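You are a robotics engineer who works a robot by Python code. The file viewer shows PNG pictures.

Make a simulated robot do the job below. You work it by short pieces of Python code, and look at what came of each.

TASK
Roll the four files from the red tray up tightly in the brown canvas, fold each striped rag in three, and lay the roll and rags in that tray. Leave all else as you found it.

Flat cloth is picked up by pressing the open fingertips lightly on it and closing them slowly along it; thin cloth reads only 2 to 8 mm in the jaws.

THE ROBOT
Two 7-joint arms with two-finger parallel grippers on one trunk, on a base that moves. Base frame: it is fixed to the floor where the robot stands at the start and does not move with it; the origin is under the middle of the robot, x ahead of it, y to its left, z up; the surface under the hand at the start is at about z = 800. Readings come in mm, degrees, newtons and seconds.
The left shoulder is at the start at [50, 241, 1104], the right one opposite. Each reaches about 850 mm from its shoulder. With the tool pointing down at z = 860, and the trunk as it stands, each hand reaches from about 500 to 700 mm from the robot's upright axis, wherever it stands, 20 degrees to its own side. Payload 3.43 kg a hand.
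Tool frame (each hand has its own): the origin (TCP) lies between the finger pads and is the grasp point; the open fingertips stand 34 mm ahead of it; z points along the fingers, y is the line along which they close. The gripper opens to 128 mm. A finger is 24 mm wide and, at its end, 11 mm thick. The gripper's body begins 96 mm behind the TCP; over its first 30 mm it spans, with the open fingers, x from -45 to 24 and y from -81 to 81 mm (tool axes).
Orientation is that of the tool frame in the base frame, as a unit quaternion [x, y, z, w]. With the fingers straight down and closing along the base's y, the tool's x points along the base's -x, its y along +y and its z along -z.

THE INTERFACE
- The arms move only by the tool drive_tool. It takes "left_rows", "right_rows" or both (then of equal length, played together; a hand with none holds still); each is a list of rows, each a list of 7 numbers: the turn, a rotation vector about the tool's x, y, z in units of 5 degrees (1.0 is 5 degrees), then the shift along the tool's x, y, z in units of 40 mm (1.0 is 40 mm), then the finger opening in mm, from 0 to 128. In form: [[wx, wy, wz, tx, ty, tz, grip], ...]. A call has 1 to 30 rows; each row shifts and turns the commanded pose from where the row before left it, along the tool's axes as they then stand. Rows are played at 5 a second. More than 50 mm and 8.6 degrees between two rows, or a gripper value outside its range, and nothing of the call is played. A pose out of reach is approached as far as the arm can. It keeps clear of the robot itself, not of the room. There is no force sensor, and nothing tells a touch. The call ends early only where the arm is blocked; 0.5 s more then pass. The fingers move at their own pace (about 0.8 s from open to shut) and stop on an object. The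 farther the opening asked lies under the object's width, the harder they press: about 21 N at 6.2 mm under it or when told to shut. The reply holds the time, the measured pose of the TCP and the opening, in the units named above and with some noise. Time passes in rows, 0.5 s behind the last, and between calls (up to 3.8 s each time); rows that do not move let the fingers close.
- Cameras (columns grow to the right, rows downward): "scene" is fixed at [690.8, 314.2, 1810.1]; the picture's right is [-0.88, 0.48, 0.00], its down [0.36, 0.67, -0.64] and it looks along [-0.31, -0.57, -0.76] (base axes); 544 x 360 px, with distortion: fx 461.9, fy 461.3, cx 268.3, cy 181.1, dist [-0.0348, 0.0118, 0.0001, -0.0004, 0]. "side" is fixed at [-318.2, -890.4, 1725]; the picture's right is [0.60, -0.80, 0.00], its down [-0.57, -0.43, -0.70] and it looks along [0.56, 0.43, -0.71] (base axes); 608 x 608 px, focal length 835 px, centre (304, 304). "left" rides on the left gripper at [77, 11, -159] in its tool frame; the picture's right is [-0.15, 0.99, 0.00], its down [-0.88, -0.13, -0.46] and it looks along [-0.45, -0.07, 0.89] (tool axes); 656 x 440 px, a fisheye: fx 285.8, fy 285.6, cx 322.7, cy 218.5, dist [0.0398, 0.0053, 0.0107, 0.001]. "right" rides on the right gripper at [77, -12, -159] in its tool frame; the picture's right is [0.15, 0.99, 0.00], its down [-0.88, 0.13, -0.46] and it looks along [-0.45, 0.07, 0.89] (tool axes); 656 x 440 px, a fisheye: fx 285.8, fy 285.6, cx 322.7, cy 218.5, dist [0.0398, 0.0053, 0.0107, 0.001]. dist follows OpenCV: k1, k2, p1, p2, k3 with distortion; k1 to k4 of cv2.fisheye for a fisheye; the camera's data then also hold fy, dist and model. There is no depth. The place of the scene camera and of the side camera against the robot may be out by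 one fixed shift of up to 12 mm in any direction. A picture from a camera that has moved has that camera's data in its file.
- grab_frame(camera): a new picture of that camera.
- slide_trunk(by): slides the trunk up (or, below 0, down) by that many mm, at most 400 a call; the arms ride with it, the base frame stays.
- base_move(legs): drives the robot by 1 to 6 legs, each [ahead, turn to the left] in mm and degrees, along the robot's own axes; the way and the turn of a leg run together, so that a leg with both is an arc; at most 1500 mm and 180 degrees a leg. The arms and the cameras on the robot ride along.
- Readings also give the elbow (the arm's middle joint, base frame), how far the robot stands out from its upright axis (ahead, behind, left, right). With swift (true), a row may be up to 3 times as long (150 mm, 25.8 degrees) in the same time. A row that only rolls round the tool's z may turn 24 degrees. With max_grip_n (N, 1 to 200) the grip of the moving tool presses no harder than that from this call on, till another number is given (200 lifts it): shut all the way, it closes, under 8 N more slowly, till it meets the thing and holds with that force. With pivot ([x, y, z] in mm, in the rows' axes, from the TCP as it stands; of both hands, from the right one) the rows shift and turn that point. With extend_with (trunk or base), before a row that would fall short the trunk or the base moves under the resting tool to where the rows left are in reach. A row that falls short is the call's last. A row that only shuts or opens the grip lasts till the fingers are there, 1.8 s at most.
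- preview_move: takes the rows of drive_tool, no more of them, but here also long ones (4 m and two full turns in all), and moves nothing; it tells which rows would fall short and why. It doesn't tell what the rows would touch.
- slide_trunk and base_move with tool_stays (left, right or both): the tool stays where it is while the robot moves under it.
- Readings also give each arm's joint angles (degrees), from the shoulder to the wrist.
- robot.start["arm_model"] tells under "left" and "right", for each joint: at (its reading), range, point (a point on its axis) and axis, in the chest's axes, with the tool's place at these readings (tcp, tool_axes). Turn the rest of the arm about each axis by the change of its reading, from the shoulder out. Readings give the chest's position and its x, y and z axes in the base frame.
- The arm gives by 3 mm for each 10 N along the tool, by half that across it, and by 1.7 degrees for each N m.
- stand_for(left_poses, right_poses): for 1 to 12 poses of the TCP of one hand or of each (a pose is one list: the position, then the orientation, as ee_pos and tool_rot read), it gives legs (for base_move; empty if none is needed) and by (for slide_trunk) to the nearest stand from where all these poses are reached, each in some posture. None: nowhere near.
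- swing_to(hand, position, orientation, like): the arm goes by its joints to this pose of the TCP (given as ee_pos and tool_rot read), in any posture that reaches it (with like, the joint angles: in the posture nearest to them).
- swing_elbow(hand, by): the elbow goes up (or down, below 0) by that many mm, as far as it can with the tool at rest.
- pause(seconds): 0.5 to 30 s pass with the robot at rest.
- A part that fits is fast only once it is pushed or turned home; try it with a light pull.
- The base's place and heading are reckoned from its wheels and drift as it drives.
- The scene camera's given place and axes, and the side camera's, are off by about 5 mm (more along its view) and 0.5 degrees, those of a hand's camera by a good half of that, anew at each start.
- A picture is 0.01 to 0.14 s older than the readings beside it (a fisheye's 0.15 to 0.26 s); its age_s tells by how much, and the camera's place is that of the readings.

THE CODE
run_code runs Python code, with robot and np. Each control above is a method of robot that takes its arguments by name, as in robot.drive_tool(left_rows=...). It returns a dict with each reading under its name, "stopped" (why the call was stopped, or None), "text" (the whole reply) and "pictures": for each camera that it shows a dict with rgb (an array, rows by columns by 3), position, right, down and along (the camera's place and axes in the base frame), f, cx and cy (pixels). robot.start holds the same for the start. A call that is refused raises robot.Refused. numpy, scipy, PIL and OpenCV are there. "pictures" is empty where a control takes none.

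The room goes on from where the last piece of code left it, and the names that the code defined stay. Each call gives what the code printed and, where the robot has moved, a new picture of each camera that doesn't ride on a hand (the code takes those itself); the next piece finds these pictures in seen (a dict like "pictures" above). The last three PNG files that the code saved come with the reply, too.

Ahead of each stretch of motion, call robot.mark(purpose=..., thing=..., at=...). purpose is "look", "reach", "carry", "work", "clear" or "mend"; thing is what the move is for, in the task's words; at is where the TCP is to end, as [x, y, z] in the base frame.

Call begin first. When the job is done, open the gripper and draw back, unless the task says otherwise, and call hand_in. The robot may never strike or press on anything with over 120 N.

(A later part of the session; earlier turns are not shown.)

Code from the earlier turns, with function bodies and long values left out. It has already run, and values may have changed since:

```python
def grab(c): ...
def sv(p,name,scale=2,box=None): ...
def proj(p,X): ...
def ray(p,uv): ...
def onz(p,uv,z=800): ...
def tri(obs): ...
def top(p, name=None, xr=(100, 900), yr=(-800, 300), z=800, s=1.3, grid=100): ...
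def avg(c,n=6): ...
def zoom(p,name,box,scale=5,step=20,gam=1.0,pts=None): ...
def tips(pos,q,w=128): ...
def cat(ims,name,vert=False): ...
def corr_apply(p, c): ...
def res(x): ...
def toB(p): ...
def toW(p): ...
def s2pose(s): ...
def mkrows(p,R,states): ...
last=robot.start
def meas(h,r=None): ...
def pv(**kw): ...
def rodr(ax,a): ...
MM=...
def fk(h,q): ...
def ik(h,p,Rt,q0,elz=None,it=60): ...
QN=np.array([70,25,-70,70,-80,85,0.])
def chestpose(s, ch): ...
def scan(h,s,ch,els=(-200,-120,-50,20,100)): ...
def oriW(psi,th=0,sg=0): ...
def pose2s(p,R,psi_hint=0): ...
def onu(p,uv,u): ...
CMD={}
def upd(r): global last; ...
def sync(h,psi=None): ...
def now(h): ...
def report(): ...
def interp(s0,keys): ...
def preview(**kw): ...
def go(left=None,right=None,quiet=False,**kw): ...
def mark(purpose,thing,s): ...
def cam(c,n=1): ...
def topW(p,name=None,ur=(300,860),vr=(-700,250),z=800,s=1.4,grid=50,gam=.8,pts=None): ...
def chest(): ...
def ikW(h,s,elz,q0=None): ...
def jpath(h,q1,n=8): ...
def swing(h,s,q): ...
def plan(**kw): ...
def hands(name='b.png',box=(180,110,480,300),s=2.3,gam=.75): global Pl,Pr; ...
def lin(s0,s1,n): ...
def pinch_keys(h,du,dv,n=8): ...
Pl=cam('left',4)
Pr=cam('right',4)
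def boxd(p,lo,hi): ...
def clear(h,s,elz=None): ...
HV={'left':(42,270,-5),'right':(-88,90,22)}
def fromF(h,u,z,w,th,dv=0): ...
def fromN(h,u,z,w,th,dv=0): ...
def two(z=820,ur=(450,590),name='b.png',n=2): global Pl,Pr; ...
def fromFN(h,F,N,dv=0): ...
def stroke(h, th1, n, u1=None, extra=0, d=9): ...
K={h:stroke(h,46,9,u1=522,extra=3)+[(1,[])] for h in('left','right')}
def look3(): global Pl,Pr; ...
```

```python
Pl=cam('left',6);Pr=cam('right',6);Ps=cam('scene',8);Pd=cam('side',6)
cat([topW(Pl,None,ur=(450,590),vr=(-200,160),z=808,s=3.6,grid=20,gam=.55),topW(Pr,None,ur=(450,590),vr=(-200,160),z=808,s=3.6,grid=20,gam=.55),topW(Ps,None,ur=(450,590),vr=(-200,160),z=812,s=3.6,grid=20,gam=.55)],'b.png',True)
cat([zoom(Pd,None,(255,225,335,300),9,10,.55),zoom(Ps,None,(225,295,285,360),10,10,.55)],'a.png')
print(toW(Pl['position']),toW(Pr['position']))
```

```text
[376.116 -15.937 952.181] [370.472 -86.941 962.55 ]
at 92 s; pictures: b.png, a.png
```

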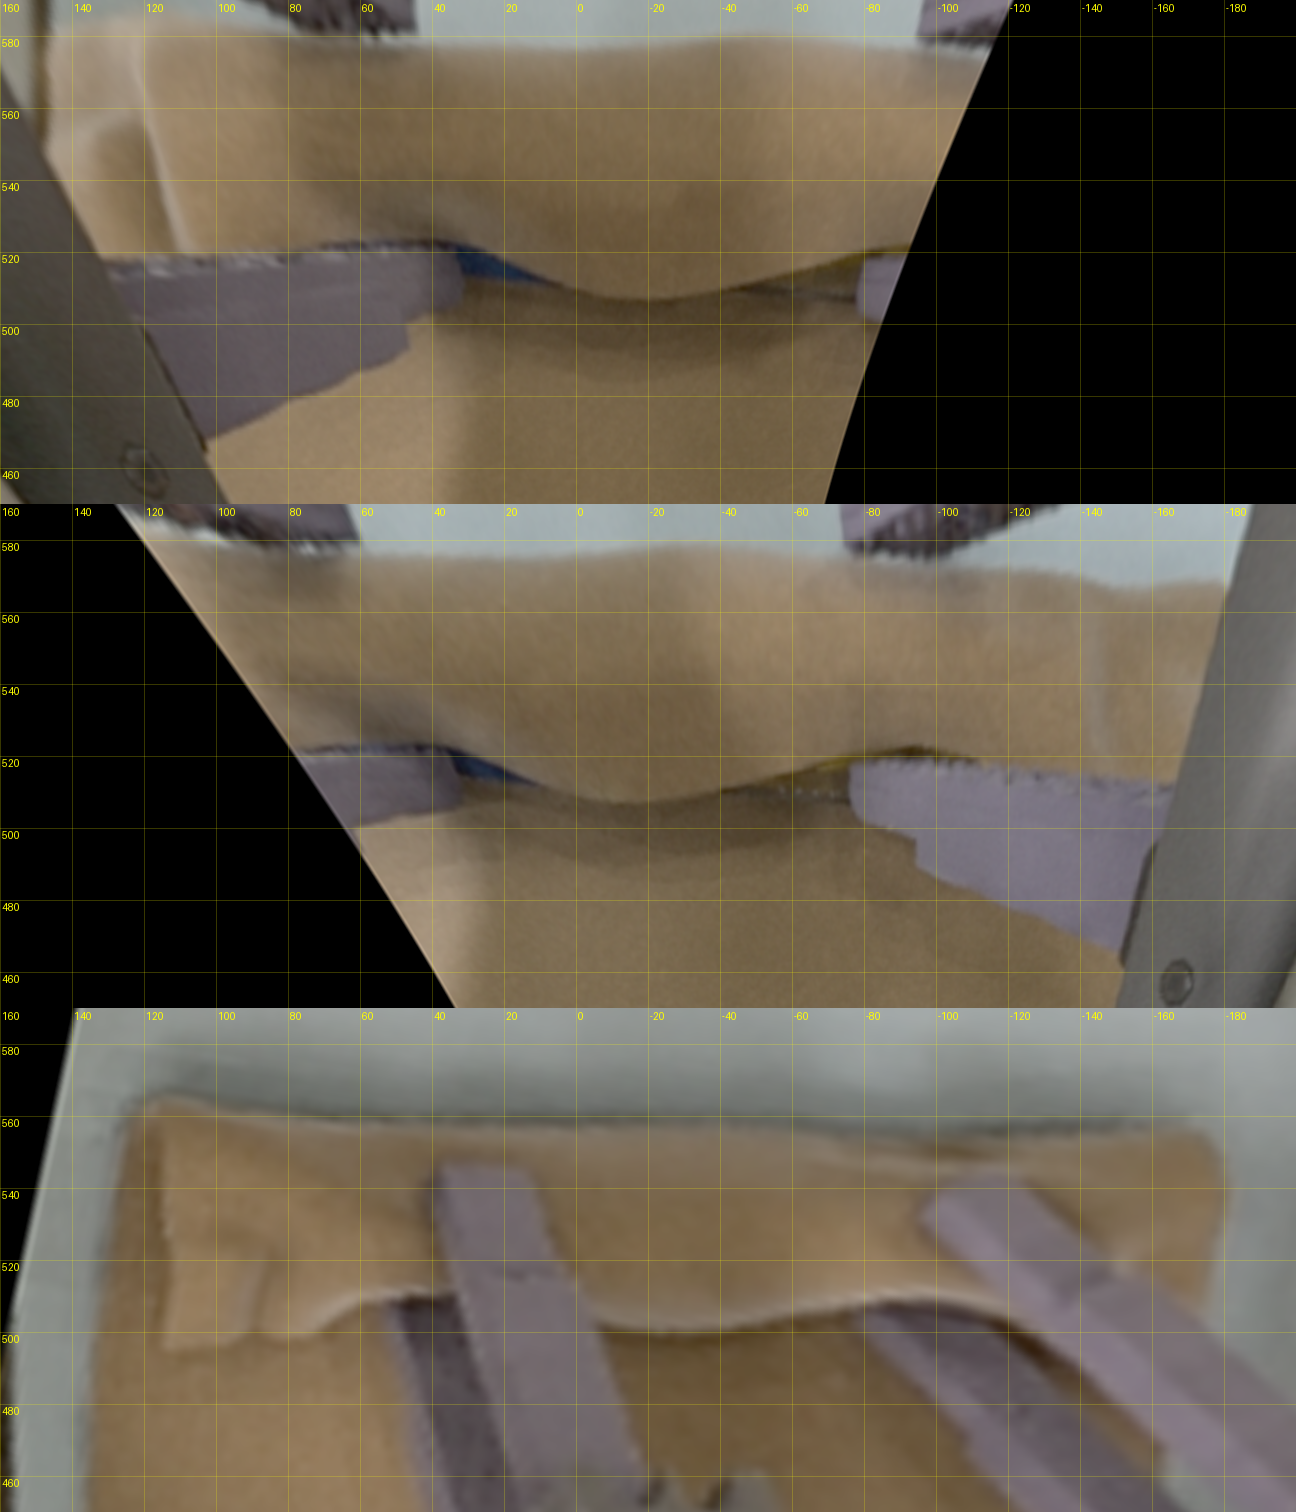

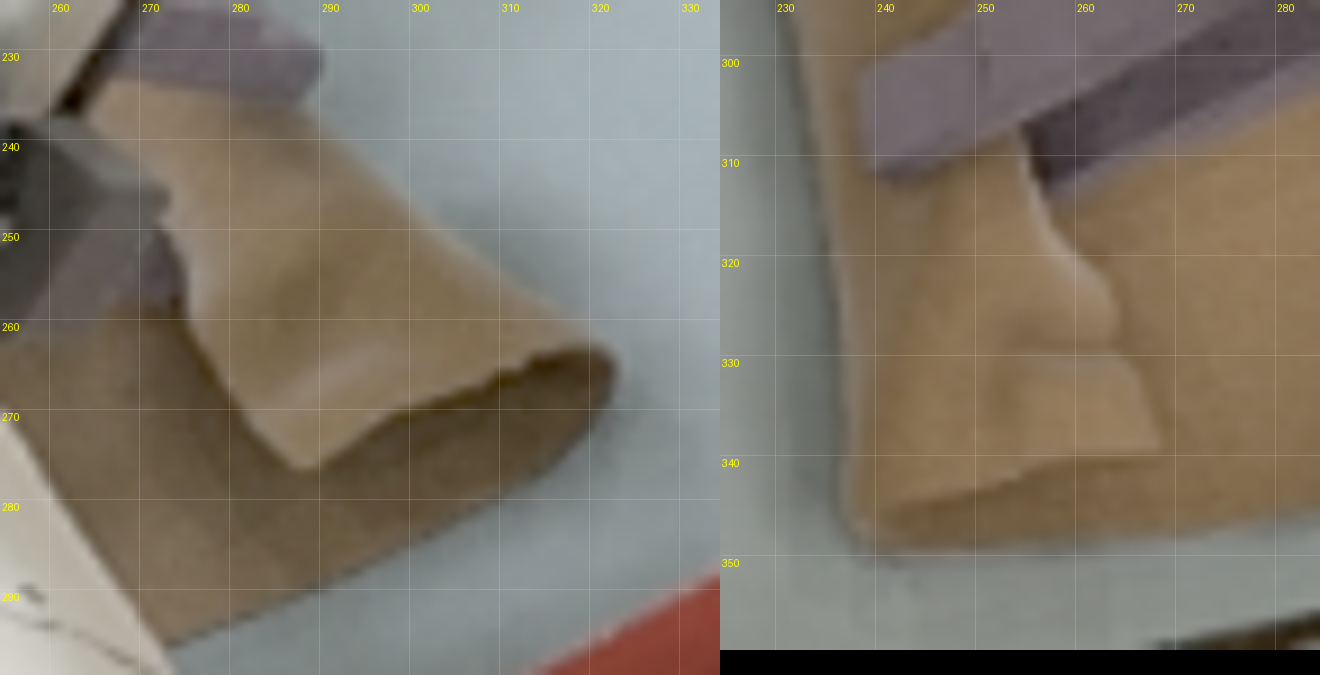

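```python
HV={'left':(42,270,-5),'right':(-88,90,22)}
NL=np.array([528.5-16*np.cos(np.radians(46)),825.5-16*np.sin(np.radians(46))]); print(NL)
L=[(3,fromN('left',495,814,54,33)),(3,fromN('left',470,835,50,18)),(6,[364,85,828,270,0,-3,36]),(1,[])]
R=[(3,fromN('right',495,815,54,33)),(3,fromN('right',470,836,50,18)),(6,[361,-120,830,90,0,13,36]),(1,[])]
preview(left=L,right=R)
preview(left=L+[(3,[364,85,801,270,0,-3,36])],right=R+[(3,[361,-120,802,90,0,13,36])])
for s in ([500,85,925,270,0,-3],[560,85,915,270,8,-3],[600,85,875,270,15,0],[613,85,820,270,15,0]): print(s,clear('left',s))
```

```text
[517.385 813.991]
13 rows: ['every row is in reach']
16 rows: ['every row is in reach']
[500, 85, 925, 270, 0, -3] {'shelf': 46, 'wall': 261, 'lowz': 1052, 'err': 0.0, 'margin': (11, 6), 'q': [90, 26, -73, 98, -87, 104, -18]}
[560, 85, 915, 270, 8, -3] {'shelf': 31, 'wall': 220, 'lowz': 1030, 'err': 0.0, 'margin': (16, 6), 'q': [90, 25, -76, 93, -96, 98, -24]}
[600, 85, 875, 270, 15, 0] {'shelf': 51, 'wall': 197, 'lowz': 980, 'err': 0.0, 'margin': (25, 6), 'q': [90, 23, -85, 91, -103, 89, -23]}
[613, 85, 820, 270, 15, 0] {'shelf': 45, 'wall': 184, 'lowz': 925, 'err': 0.0, 'margin': (36, 6), 'q': [91, 22, -96, 87, -103, 78, -23]}
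at 92 s; pictures: scene, side
```

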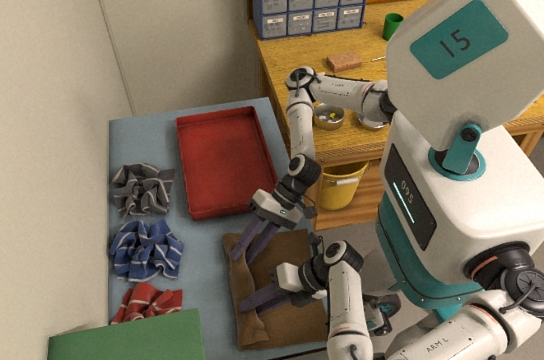

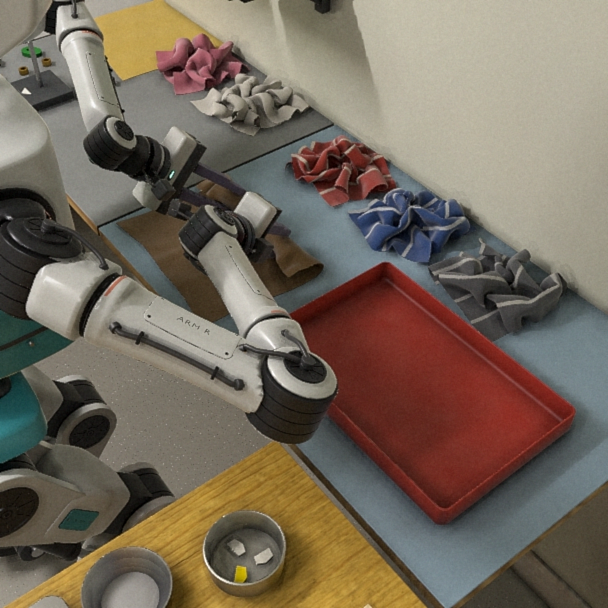

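```python
mark('reach','near edge of the brown canvas',[362,-120,802,90,0,13])
go(left=L,right=R)
Pl=cam('left',3);Pr=cam('right',3);Ps=cam('scene',4)
cat([topW(Pl,None,ur=(310,580),vr=(-20,160),z=802,s=3.6,grid=20,gam=.65),topW(Pr,None,ur=(310,580),vr=(-200,-20),z=802,s=3.6,grid=20,gam=.65)],'b.png')
cat([topW(Ps,None,ur=(450,590),vr=(-200,160),z=820,s=3.6,grid=20,gam=.6),zoom(cam('side',4),None,(170,160,340,300),6,0,.6)],'a.png',True)
```

```text
left now [363.7  85.4 827.6 269.9  -0.1  -3.   35.8] err [-0.3  0.4 -0.4 -0.1 -0.1  0.  -0.2] q [ 96  32 -97 129 -89  81   6] el [ 376.  398. 1128.]
right now [ 360.1 -119.6  829.3   89.9    0.1   12.9   36. ] err [-0.9  0.4 -0.7 -0.1  0.1 -0.1  0. ] q [ 76  54 -77 137 -93  84  -8] el [ 298. -472. 1058.]
t 95.2 stopped None chest z 1103.0
at 95 s; pictures: scene, side, b.png, a.png
```

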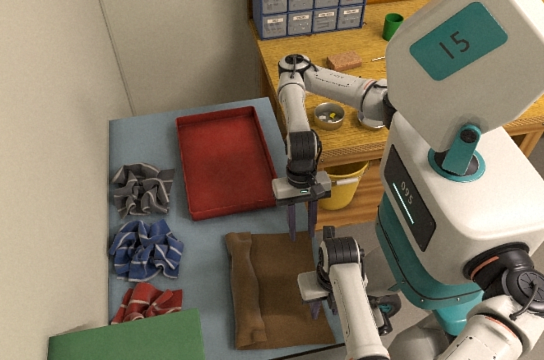

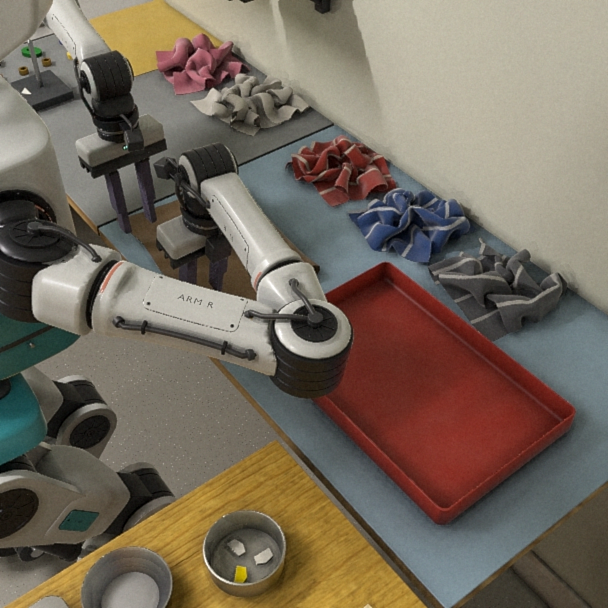

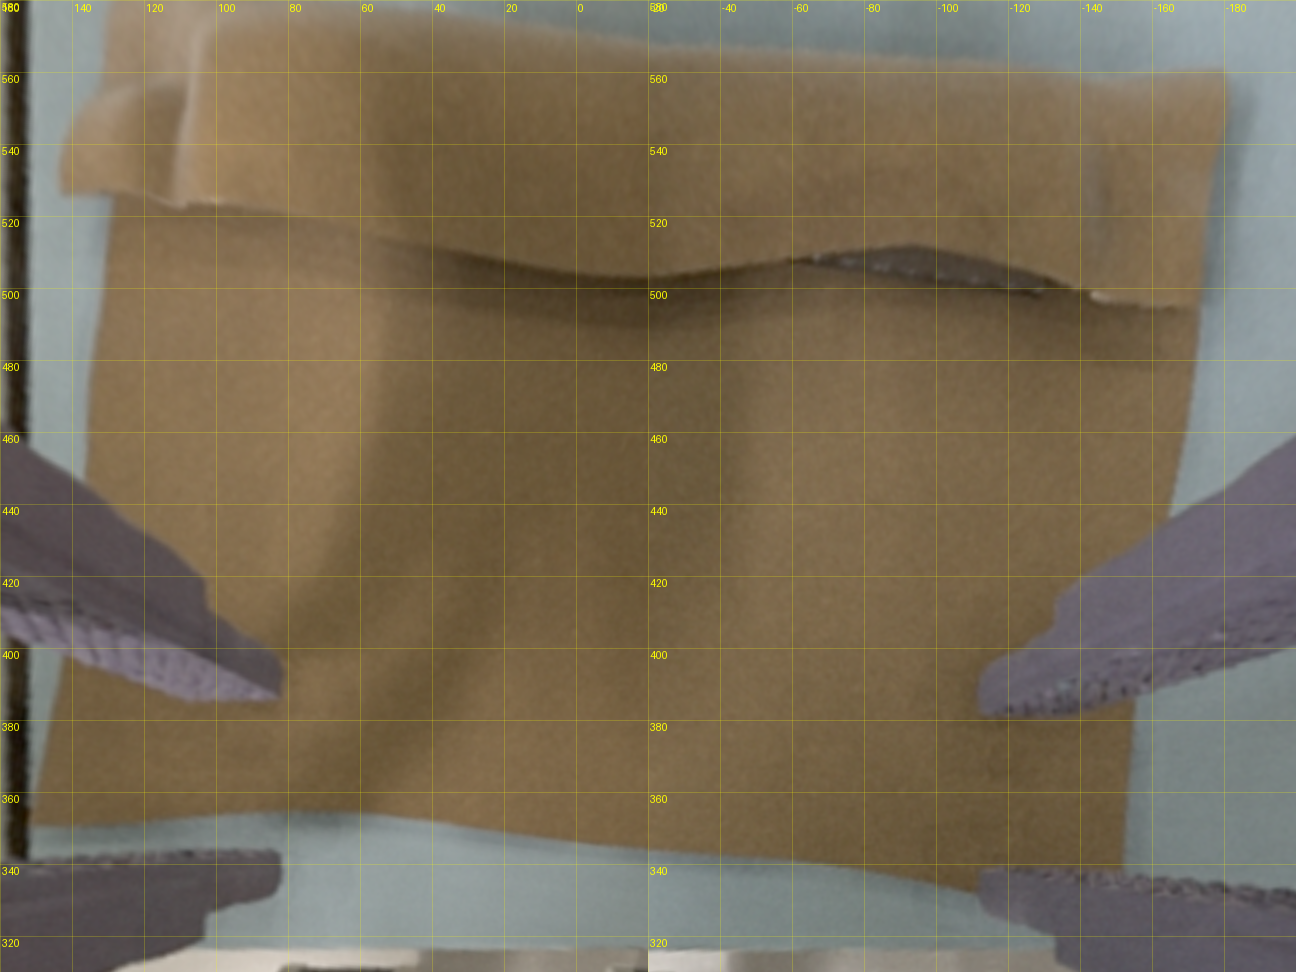

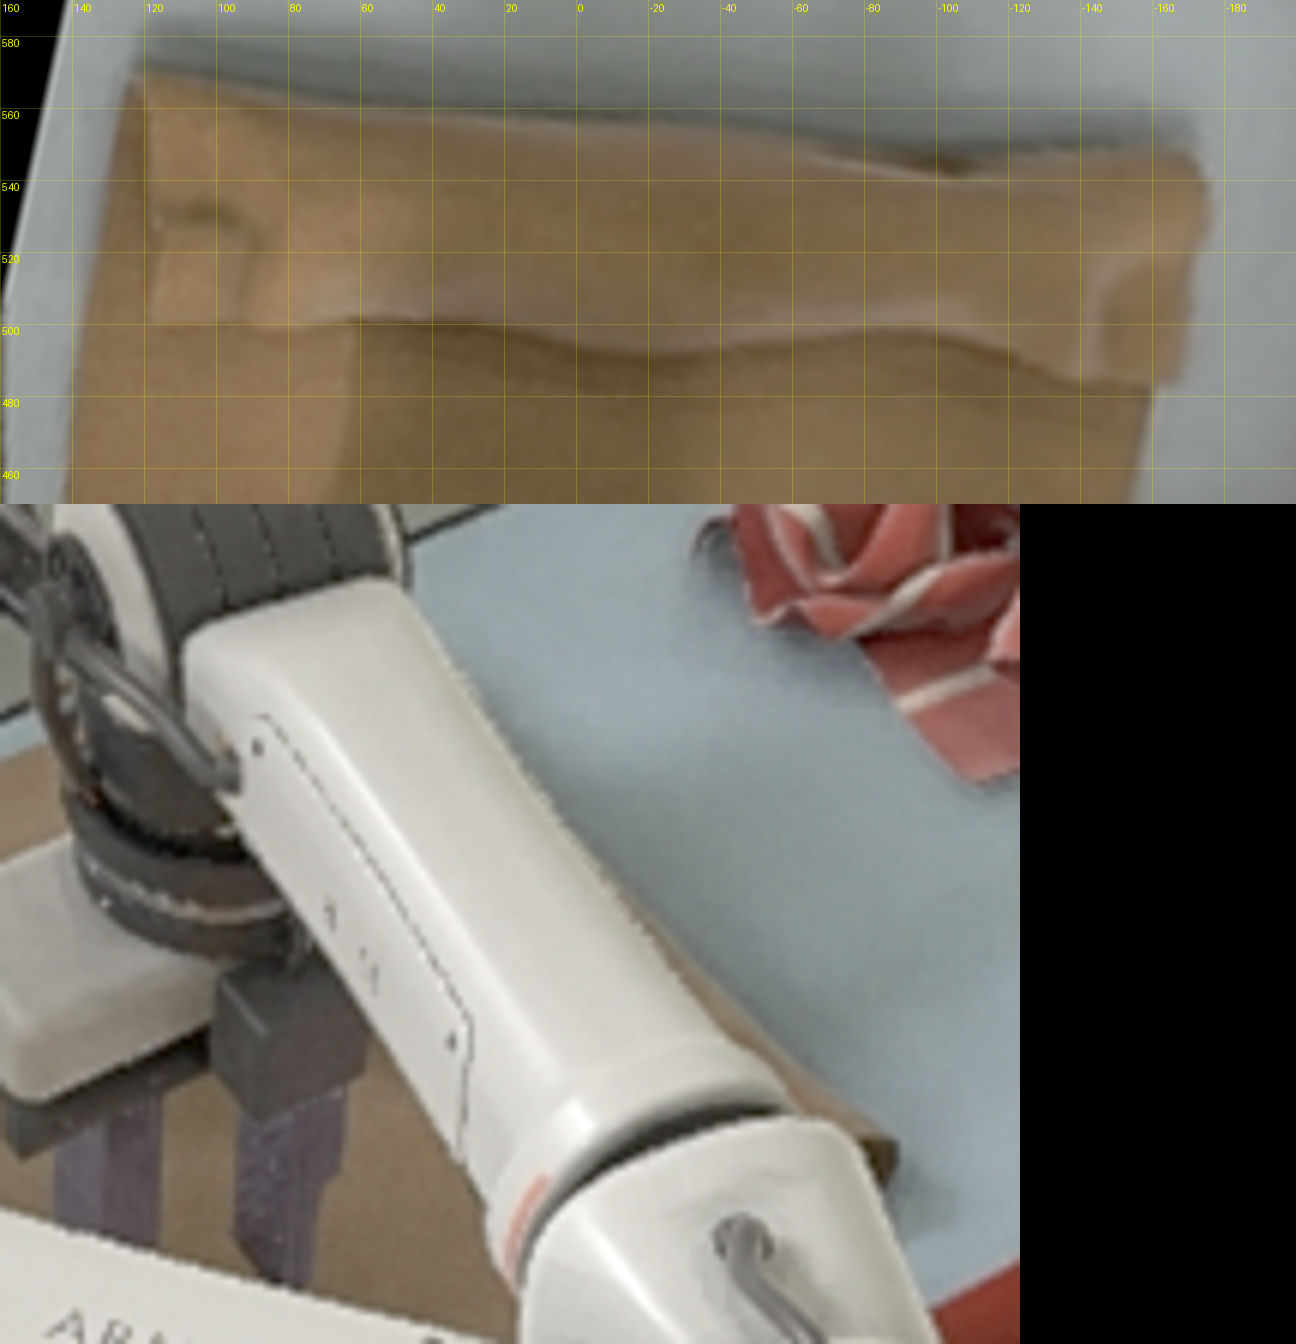

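```python
def pinch(h,s,du,dv,pre=3,n=8):
    s=np.array(s,float); s1=s.copy(); s1[0]+=du; s1[1]+=dv; s1[6]=0
    up=s.copy(); up[2]+=9
    return [(pre,list(up)),(2,list(s)),(1,list(s))]+lin(s,s1,n)+[(2,[])]
go(left=pinch('left',[378,100,800.2,266,0,-3,36],16,-1),right=pinch('right',[357.5,-104,802.6,86,0,13,36],16,-1),max_grip_n=200)
hands(box=(230,90,430,270),s=3.4)
```

```text
left now [393.4  98.5 802.  265.8  -0.2  -3.2   3. ] err [-0.6 -0.5  1.8 -0.2 -0.2 -0.2  3. ] q [ 93  35 -99 124 -92  79  -5] el [ 370.  410. 1112.]
right now [ 371.5 -104.3  804.1   86.3    0.2   13.3    3.2] err [-2.   0.7  1.5  0.3  0.2  0.3  3.2] q [ 73  50 -80 133 -98  82  -5] el [ 308. -459. 1043.]
t 98.5 stopped None chest z 1103.0
at 99 s; pictures: scene, side, b.png
```

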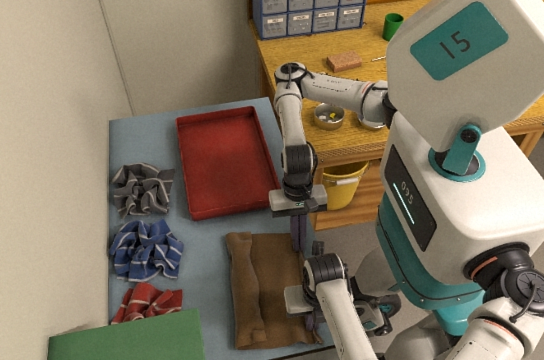

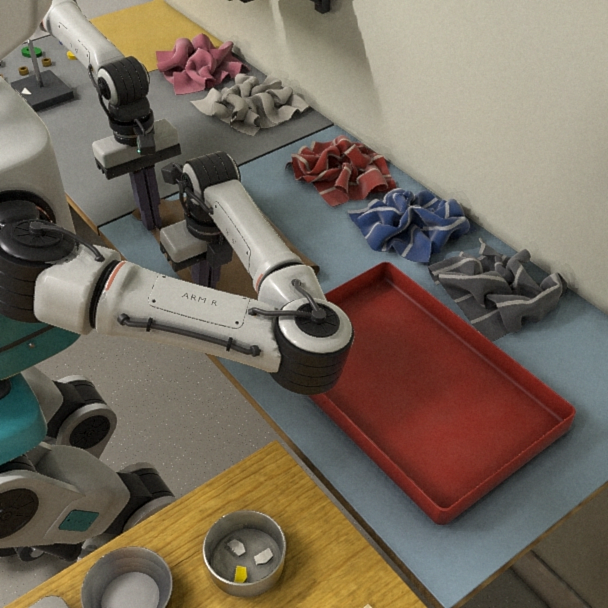

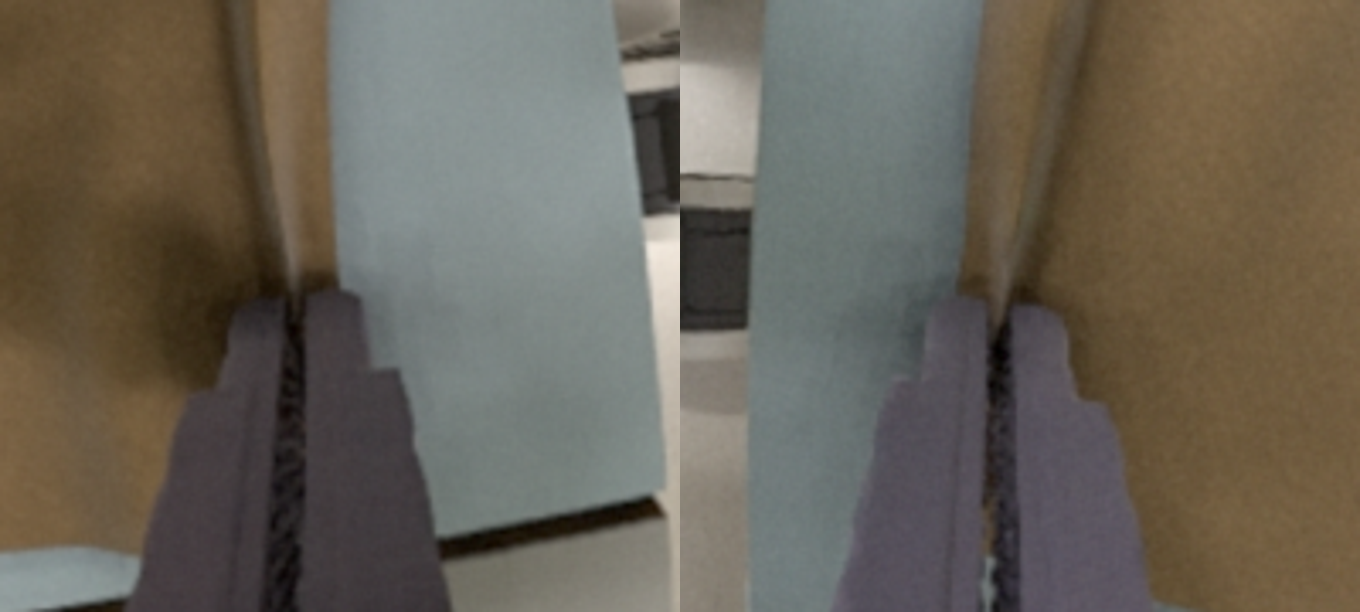

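```python
mark('work','roll the brown canvas, second turn',[610,-20,820,90,15,0])
L=[(3,[414,98,845,266,0,-3]),(3,[456,95,893,266,2,-3]),(4,[526,90,912,266,7,-3]),(1,[])]
R=[(3,[394,-106,847,86,0,13]),(3,[438,-109,898,86,2,13]),(4,[511,-114,918,86,7,13]),(1,[])]
print(clear('left',L[2][1]))
go(left=L,right=R)
Pl=cam('left',2);Pr=cam('right',2)
cat([zoom(Pl,None,(150,0,500,310),2,0,.65),zoom(Pr,None,(150,0,500,310),2,0,.65)],'b.png')
cat([zoom(cam('side',3),None,(170,130,340,300),4,0,.65),zoom(cam('scene',3),None,(200,205,335,360),5,0,.65)],'a.png')
```

```text
{'shelf': 43, 'wall': 248, 'lowz': 1029, 'err': 0.0, 'margin': (17, 6), 'q': [91, 28, -77, 100, -93, 98, -23]}
left now [526.5  89.6 911.8 265.7   6.8  -2.9   3. ] err [ 0.5 -0.4 -0.2 -0.3 -0.2  0.1  3. ] q [102  29 -92 100 -84  87 -23] el [ 380.  380. 1164.]
right now [ 510.3 -113.7  917.    86.4    6.9   12.8    3. ] err [-0.7  0.3 -1.   0.4 -0.1 -0.2  3. ] q [ 86  43 -72 109 -88  91 -21] el [ 345. -430. 1096.]
t 101.0 stopped None chest z 1104.1
at 101 s; pictures: scene, side, b.png, a.png
```

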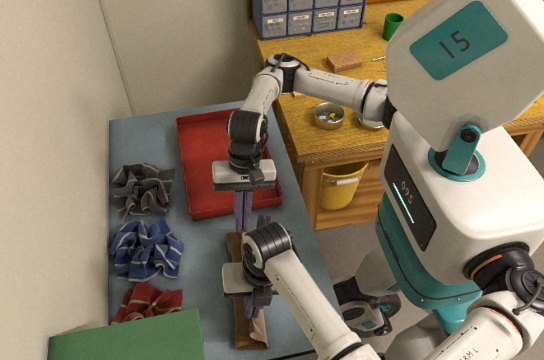

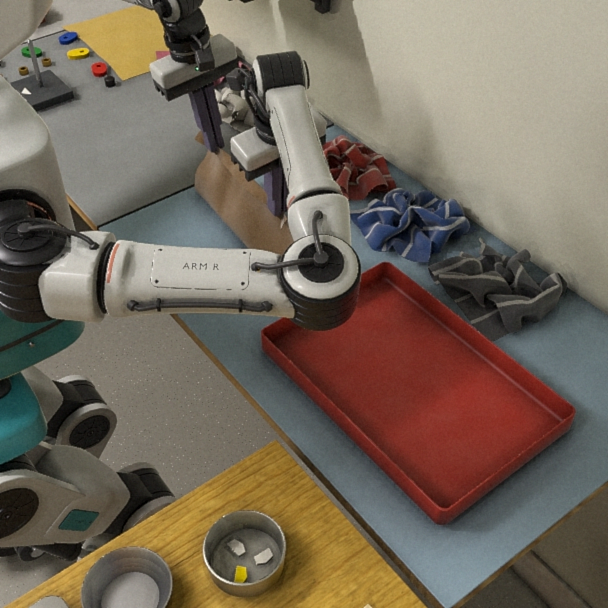

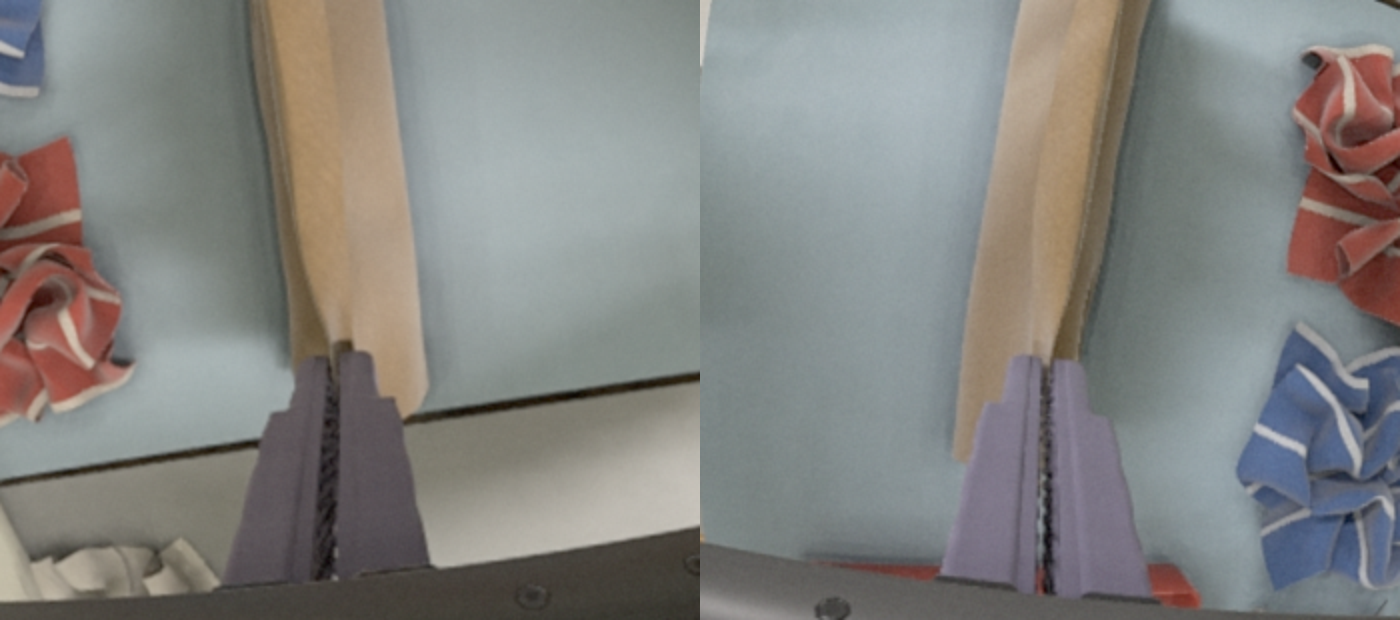

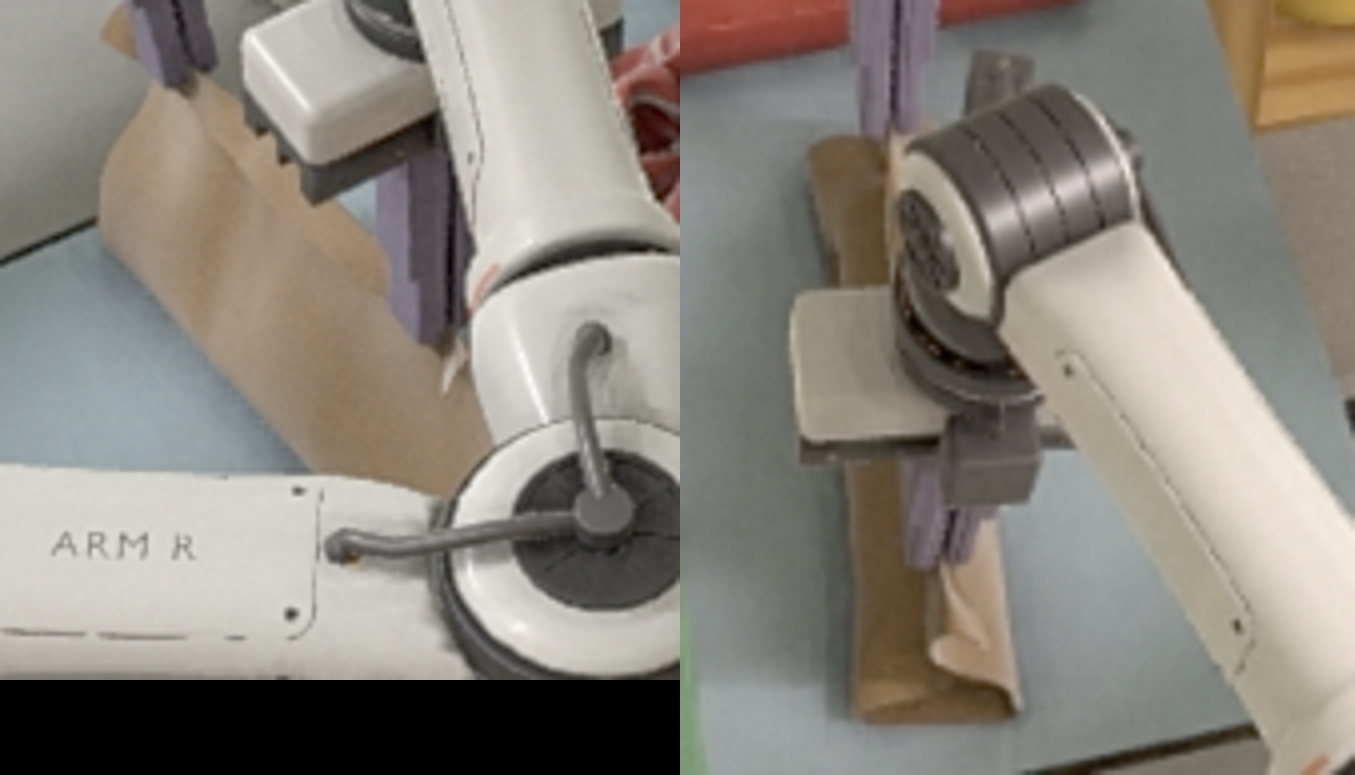

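```python
Ps=cam('scene',5)
cat([topW(Pl,None,ur=(460,590),vr=(-200,160),z=815,s=3.6,grid=20,gam=.6),topW(Pr,None,ur=(460,590),vr=(-200,160),z=815,s=3.6,grid=20,gam=.6),topW(Ps,None,ur=(460,590),vr=(-200,160),z=815,s=3.6,grid=20,gam=.6)],'b.png',True)
```

```text
at 101 s; pictures: b.png
```

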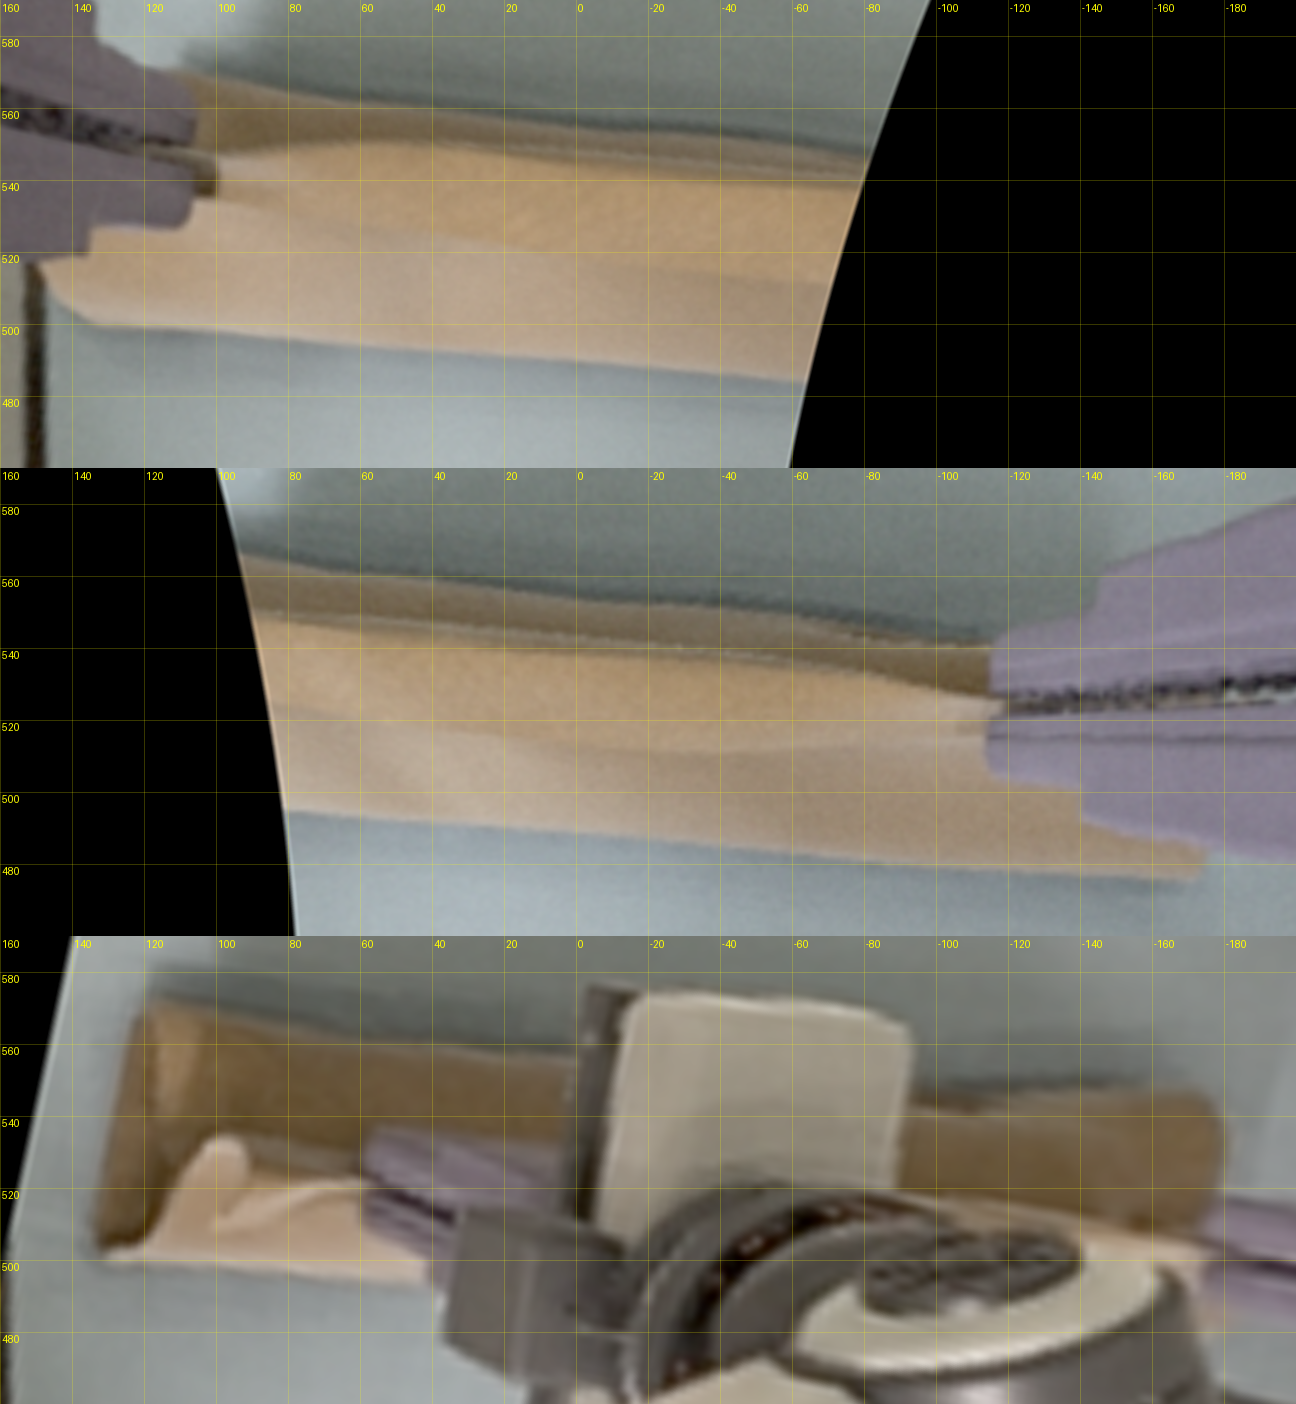

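```python
L=[(3,[568,87,893,266,13,-1]),(3,[598,85,858,266,16,0]),(2,[607,84,830,266,17,0]),(1,[])]
R=[(3,[553,-117,895,86,10,13]),(3,[583,-119,860,86,10,13]),(2,[592,-120,832,86,10,13]),(1,[])]
for n,s in L[:3]: print(clear('left',s))
go(left=L,right=R)
def three(z=815,ur=(470,640),name='b.png'):
    global Pl,Pr,Ps
    Pl=cam('left',2);Pr=cam('right',2);Ps=cam('scene',4)
    cat([topW(p,None,ur=ur,vr=(-200,160),z=z,s=3,grid=20,gam=.6) for p in(Pl,Pr,Ps)],name,True)
three()
cat([zoom(cam('side',3),None,(170,130,340,300),4,0,.65),zoom(Ps,None,(180,205,315,360),5,0,.65)],'a.png')
```

```text
{'shelf': 49, 'wall': 221, 'lowz': 1001, 'err': 0.0, 'margin': (32, 6), 'q': [102, 26, -97, 97, -91, 82, -23]}
{'shelf': 56, 'wall': 199, 'lowz': 960, 'err': 0.0, 'margin': (40, 6), 'q': [103, 23, -104, 93, -94, 75, -23]}
{'shelf': 55, 'wall': 193, 'lowz': 930, 'err': 0.0, 'margin': (36, 3), 'q': [103, 21, -110, 91, -95, 69, -22]}
left now [606.4  83.4 829.4 266.   16.9   0.2   3. ] err [-0.6 -0.6 -0.6 -0.  -0.1  0.2  3. ] q [  95   23  -99   91 -102   77  -23] el [ 398.  350. 1126.]
right now [ 590.6 -119.4  830.4   85.8   10.1   13.     3. ] err [-1.4  0.6 -1.6 -0.2  0.1  0.   3. ] q [ 78  38 -76  94 -99  80 -33] el [ 354. -410. 1057.]
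t 103.4 stopped None chest z 1104.1
at 104 s; pictures: scene, side, b.png, a.png
```

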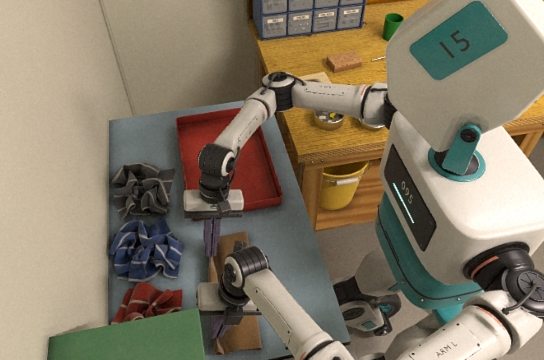

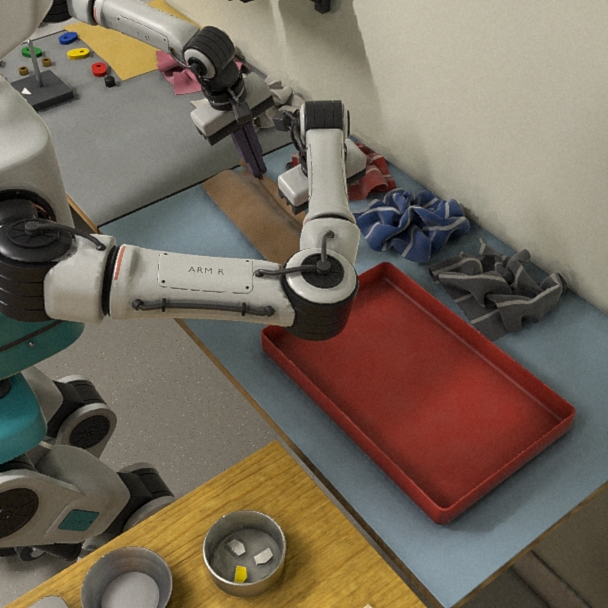

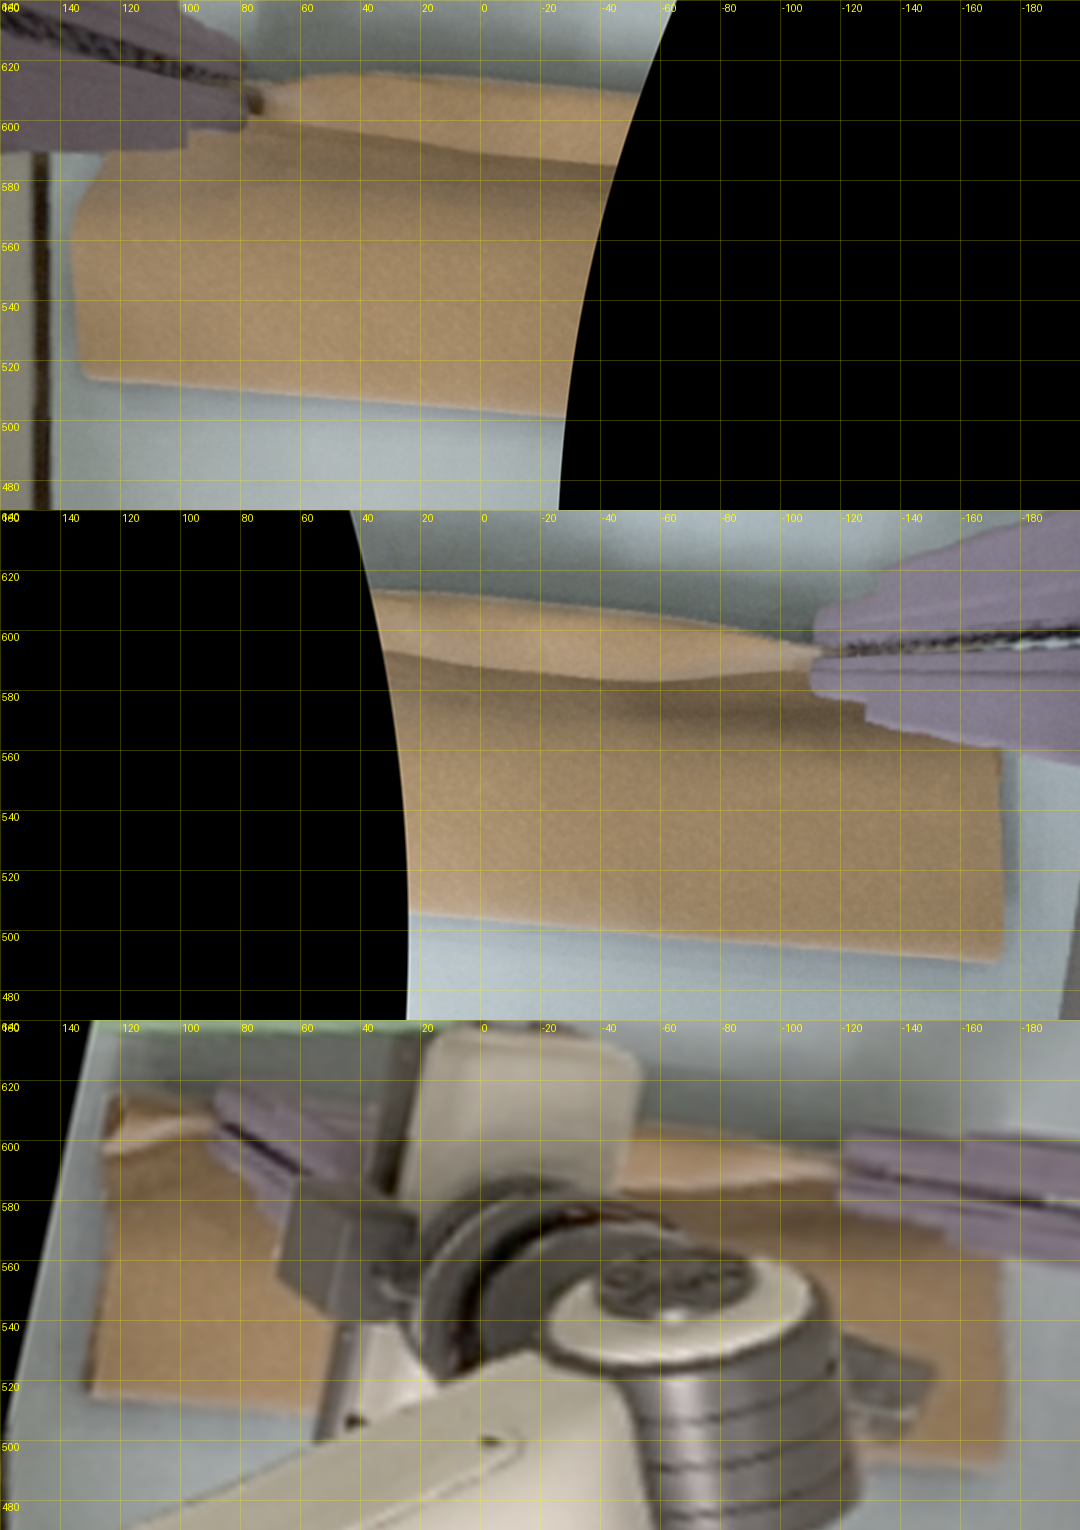

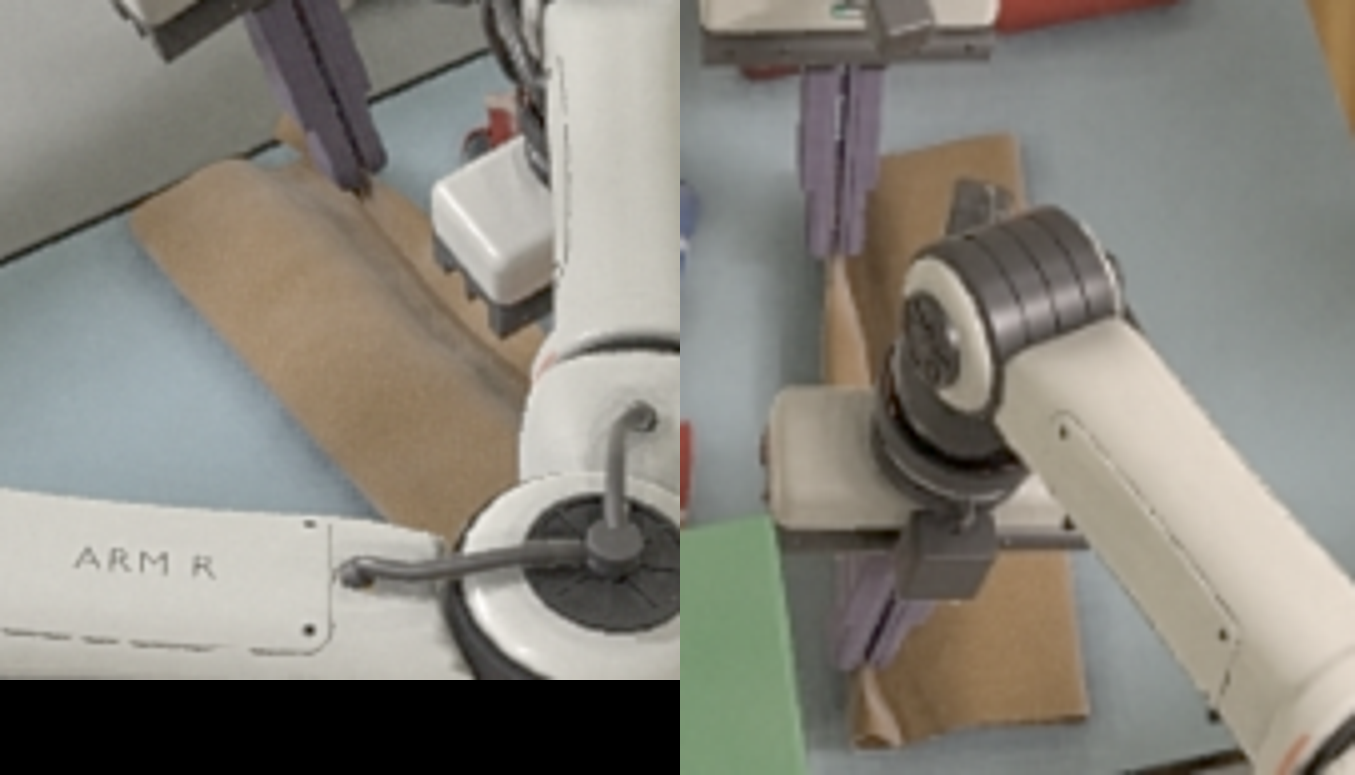

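```python
def best(h,s,ch):
    p,R=chestpose(s,np.array(ch,float)); out=None
    for ez in (-160,-110,-60,-20,20,60):
        q0=QN.copy(); q0[6]=((s[3]-ch[3]+50 if h=='left' else -(s[3]-ch[3])+50)+180)%360-180
        q,e,pts=ik(h,p,R,q0,ez); q=(q+180)%360-180
        mg=np.minimum(q-MM[h]['rng'][:,0],MM[h]['rng'][:,1]-q)
        sc=mg.min()-e
        if out is None or sc>out[0]: out=(round(sc),round(e,1),int(mg.argmin()+1),ez,q.round().astype(int).tolist())
    return out
for hd in (0,-15,-30):
    ch=(54.3,8.5,1104,hd); print('heading',hd)
    for s in ([430,-315,815,270,0,-25],[590,-315,815,270,15,-25],[590,-315,900,270,15,-25],[450,-275,815,270,0,-40],[450,-275,880,270,0,-40],[510,-275,830,270,0,-40],[450,-275,815,180,0,0],[450,-275,815,180,0,-30]):
        print(' ',s,best('left',s,ch))
```

```text
heading 0
  [430, -315, 815, 270, 0, -25] (-4, np.float64(0.0), 2, -20, [86, -27, -95, 56, -88, 61, -8])
  [590, -315, 815, 270, 15, -25] (-29, np.float64(6.1), 2, -20, [89, -46, -167, 10, -6, 51, -49])
  [590, -315, 900, 270, 15, -25] (-26, np.float64(4.9), 2, 20, [99, -44, -141, 9, -26, 60, -46])
  [450, -275, 815, 270, 0, -40] (17, np.float64(0.0), 2, -60, [79, -6, -93, 78, -96, 47, -7])
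  [450, -275, 880, 270, 0, -40] (17, np.float64(0.0), 2, -20, [86, -6, -89, 80, -91, 51, -5])
  [510, -275, 830, 270, 0, -40] (13, np.float64(0.0), 2, -20, [87, -10, -99, 63, -73, 43, -25])
  [450, -275, 815, 180, 0, 0] (-44, np.float64(11.2), 2, -20, [78, -56, -12, 10, -178, 91, -123])
  [450, -275, 815, 180, 0, -30] (9, np.float64(0.0), 2, -60, [78, -14, -87, 70, -99, 62, -98])
heading -15
  [430, -315, 815, 270, 0, -25] (17, np.float64(0.0), 2, -60, [78, -6, -84, 76, -106, 69, 6])
  [590, -315, 815, 270, 15, -25] (14, np.float64(0.0), 2, -20, [87, -9, -96, 53, -99, 56, -13])
  [590, -315, 900, 270, 15, -25] (15, np.float64(0.0), 2, 20, [94, -8, -89, 54, -96, 65, -14])
  [450, -275, 815, 270, 0, -40] (36, np.float64(0.0), 2, -60, [79, 13, -92, 94, -108, 47, 10])
  [450, -275, 880, 270, 0, -40] (36, np.float64(0.0), 2, -20, [86, 13, -89, 96, -100, 51, 11])
  [510, -275, 830, 270, 0, -40] (35, np.float64(0.0), 2, -20, [87, 12, -98, 83, -89, 41, -5])
  [450, -275, 815, 180, 0, 0] (0, np.float64(0.0), 2, -20, [86, -23, -87, 45, -96, 91, -97])
  [450, -275, 815, 180, 0, -30] (29, np.float64(0.0), 2, -60, [79, 6, -87, 87, -105, 62, -83])
heading -30
  [430, -315, 815, 270, 0, -25] (37, np.float64(0.0), 2, -60, [78, 14, -84, 93, -109, 70, 19])
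  [590, -315, 815, 270, 15, -25] (39, np.float64(0.0), 2, -60, [78, 16, -82, 77, -117, 67, 0])
  [590, -315, 900, 270, 15, -25] (39, np.float64(0.0), 2, 20, [94, 16, -90, 77, -102, 67, 1])
  [450, -275, 815, 270, 0, -40] (34, np.float64(0.0), 4, 20, [96, 29, -112, 110, -115, 34, 35])
  [450, -275, 880, 270, 0, -40] (32, np.float64(0.0), 4, 60, [104, 31, -109, 112, -102, 38, 30])
  [510, -275, 830, 270, 0, -40] (43, np.float64(0.0), 4, -20, [86, 34, -97, 101, -102, 42, 11])
  [450, -275, 815, 180, 0, 0] (24, np.float64(0.0), 2, -20, [86, 1, -88, 70, -94, 90, -81])
  [450, -275, 815, 180, 0, -30] (40, np.float64(0.0), 4, 20, [95, 24, -106, 104, -101, 47, -65])
at 104 s; pictures: none, as the robot has not moved
```

```python
L=[(2,[613,83.5,822,266,17,0]),(2,[620,83,822,266,17,0,30]),(1,[]),(3,[600,80,875,266,15,-1,50]),(5,[540,48,880,266,2,-3,76]),(1,[])]
R=[(2,[598,-120.5,824,86,10,13]),(2,[605,-121,824,86,10,13,30]),(1,[]),(3,[590,-118,876,86,9,14,50]),(5,[529,-97,880,86,2,18,76]),(1,[])]
for n,s in L:
    if s: print(clear('left',s))
mark('reach','roll',[534,-24,803,86,0,18])
go(left=L,right=R)
three(ur=(480,680))
cat([zoom(cam('side',3),None,(170,130,380,300),4,0,.65),zoom(Ps,None,(180,205,315,360),4,0,.65)],'a.png')
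```

```text
{'shelf': 52, 'wall': 187, 'lowz': 922, 'err': 0.0, 'margin': (40, 6), 'q': [95, 22, -101, 90, -101, 75, -24]}
{'shelf': 48, 'wall': 180, 'lowz': 922, 'err': 0.0, 'margin': (40, 6), 'q': [95, 22, -101, 88, -101, 74, -25]}
{'shelf': 51, 'wall': 194, 'lowz': 980, 'err': 0.0, 'margin': (30, 6), 'q': [94, 23, -90, 91, -100, 85, -26]}
{'shelf': 67, 'wall': 223, 'lowz': 1004, 'err': 0.0, 'margin': (24, 6), 'q': [94, 19, -87, 88, -87, 91, -26]}
left now [539.7  47.6 880.  266.2   2.3  -2.9  76. ] err [-0.3 -0.4 -0.   0.2  0.3  0.1  0. ] q [ 98  19 -93  88 -83  87 -25] el [ 401.  332. 1146.]
right now [528.3 -96.9 879.3  86.    2.3  18.   76. ] err [-0.7  0.1 -0.7  0.   0.3 -0.   0. ] q [ 82  41 -73 101 -87  86 -27] el [ 350. -421. 1073.]
t 106.7 stopped None chest z 1103.7
at 107 s; pictures: scene, side, b.png, a.png
```

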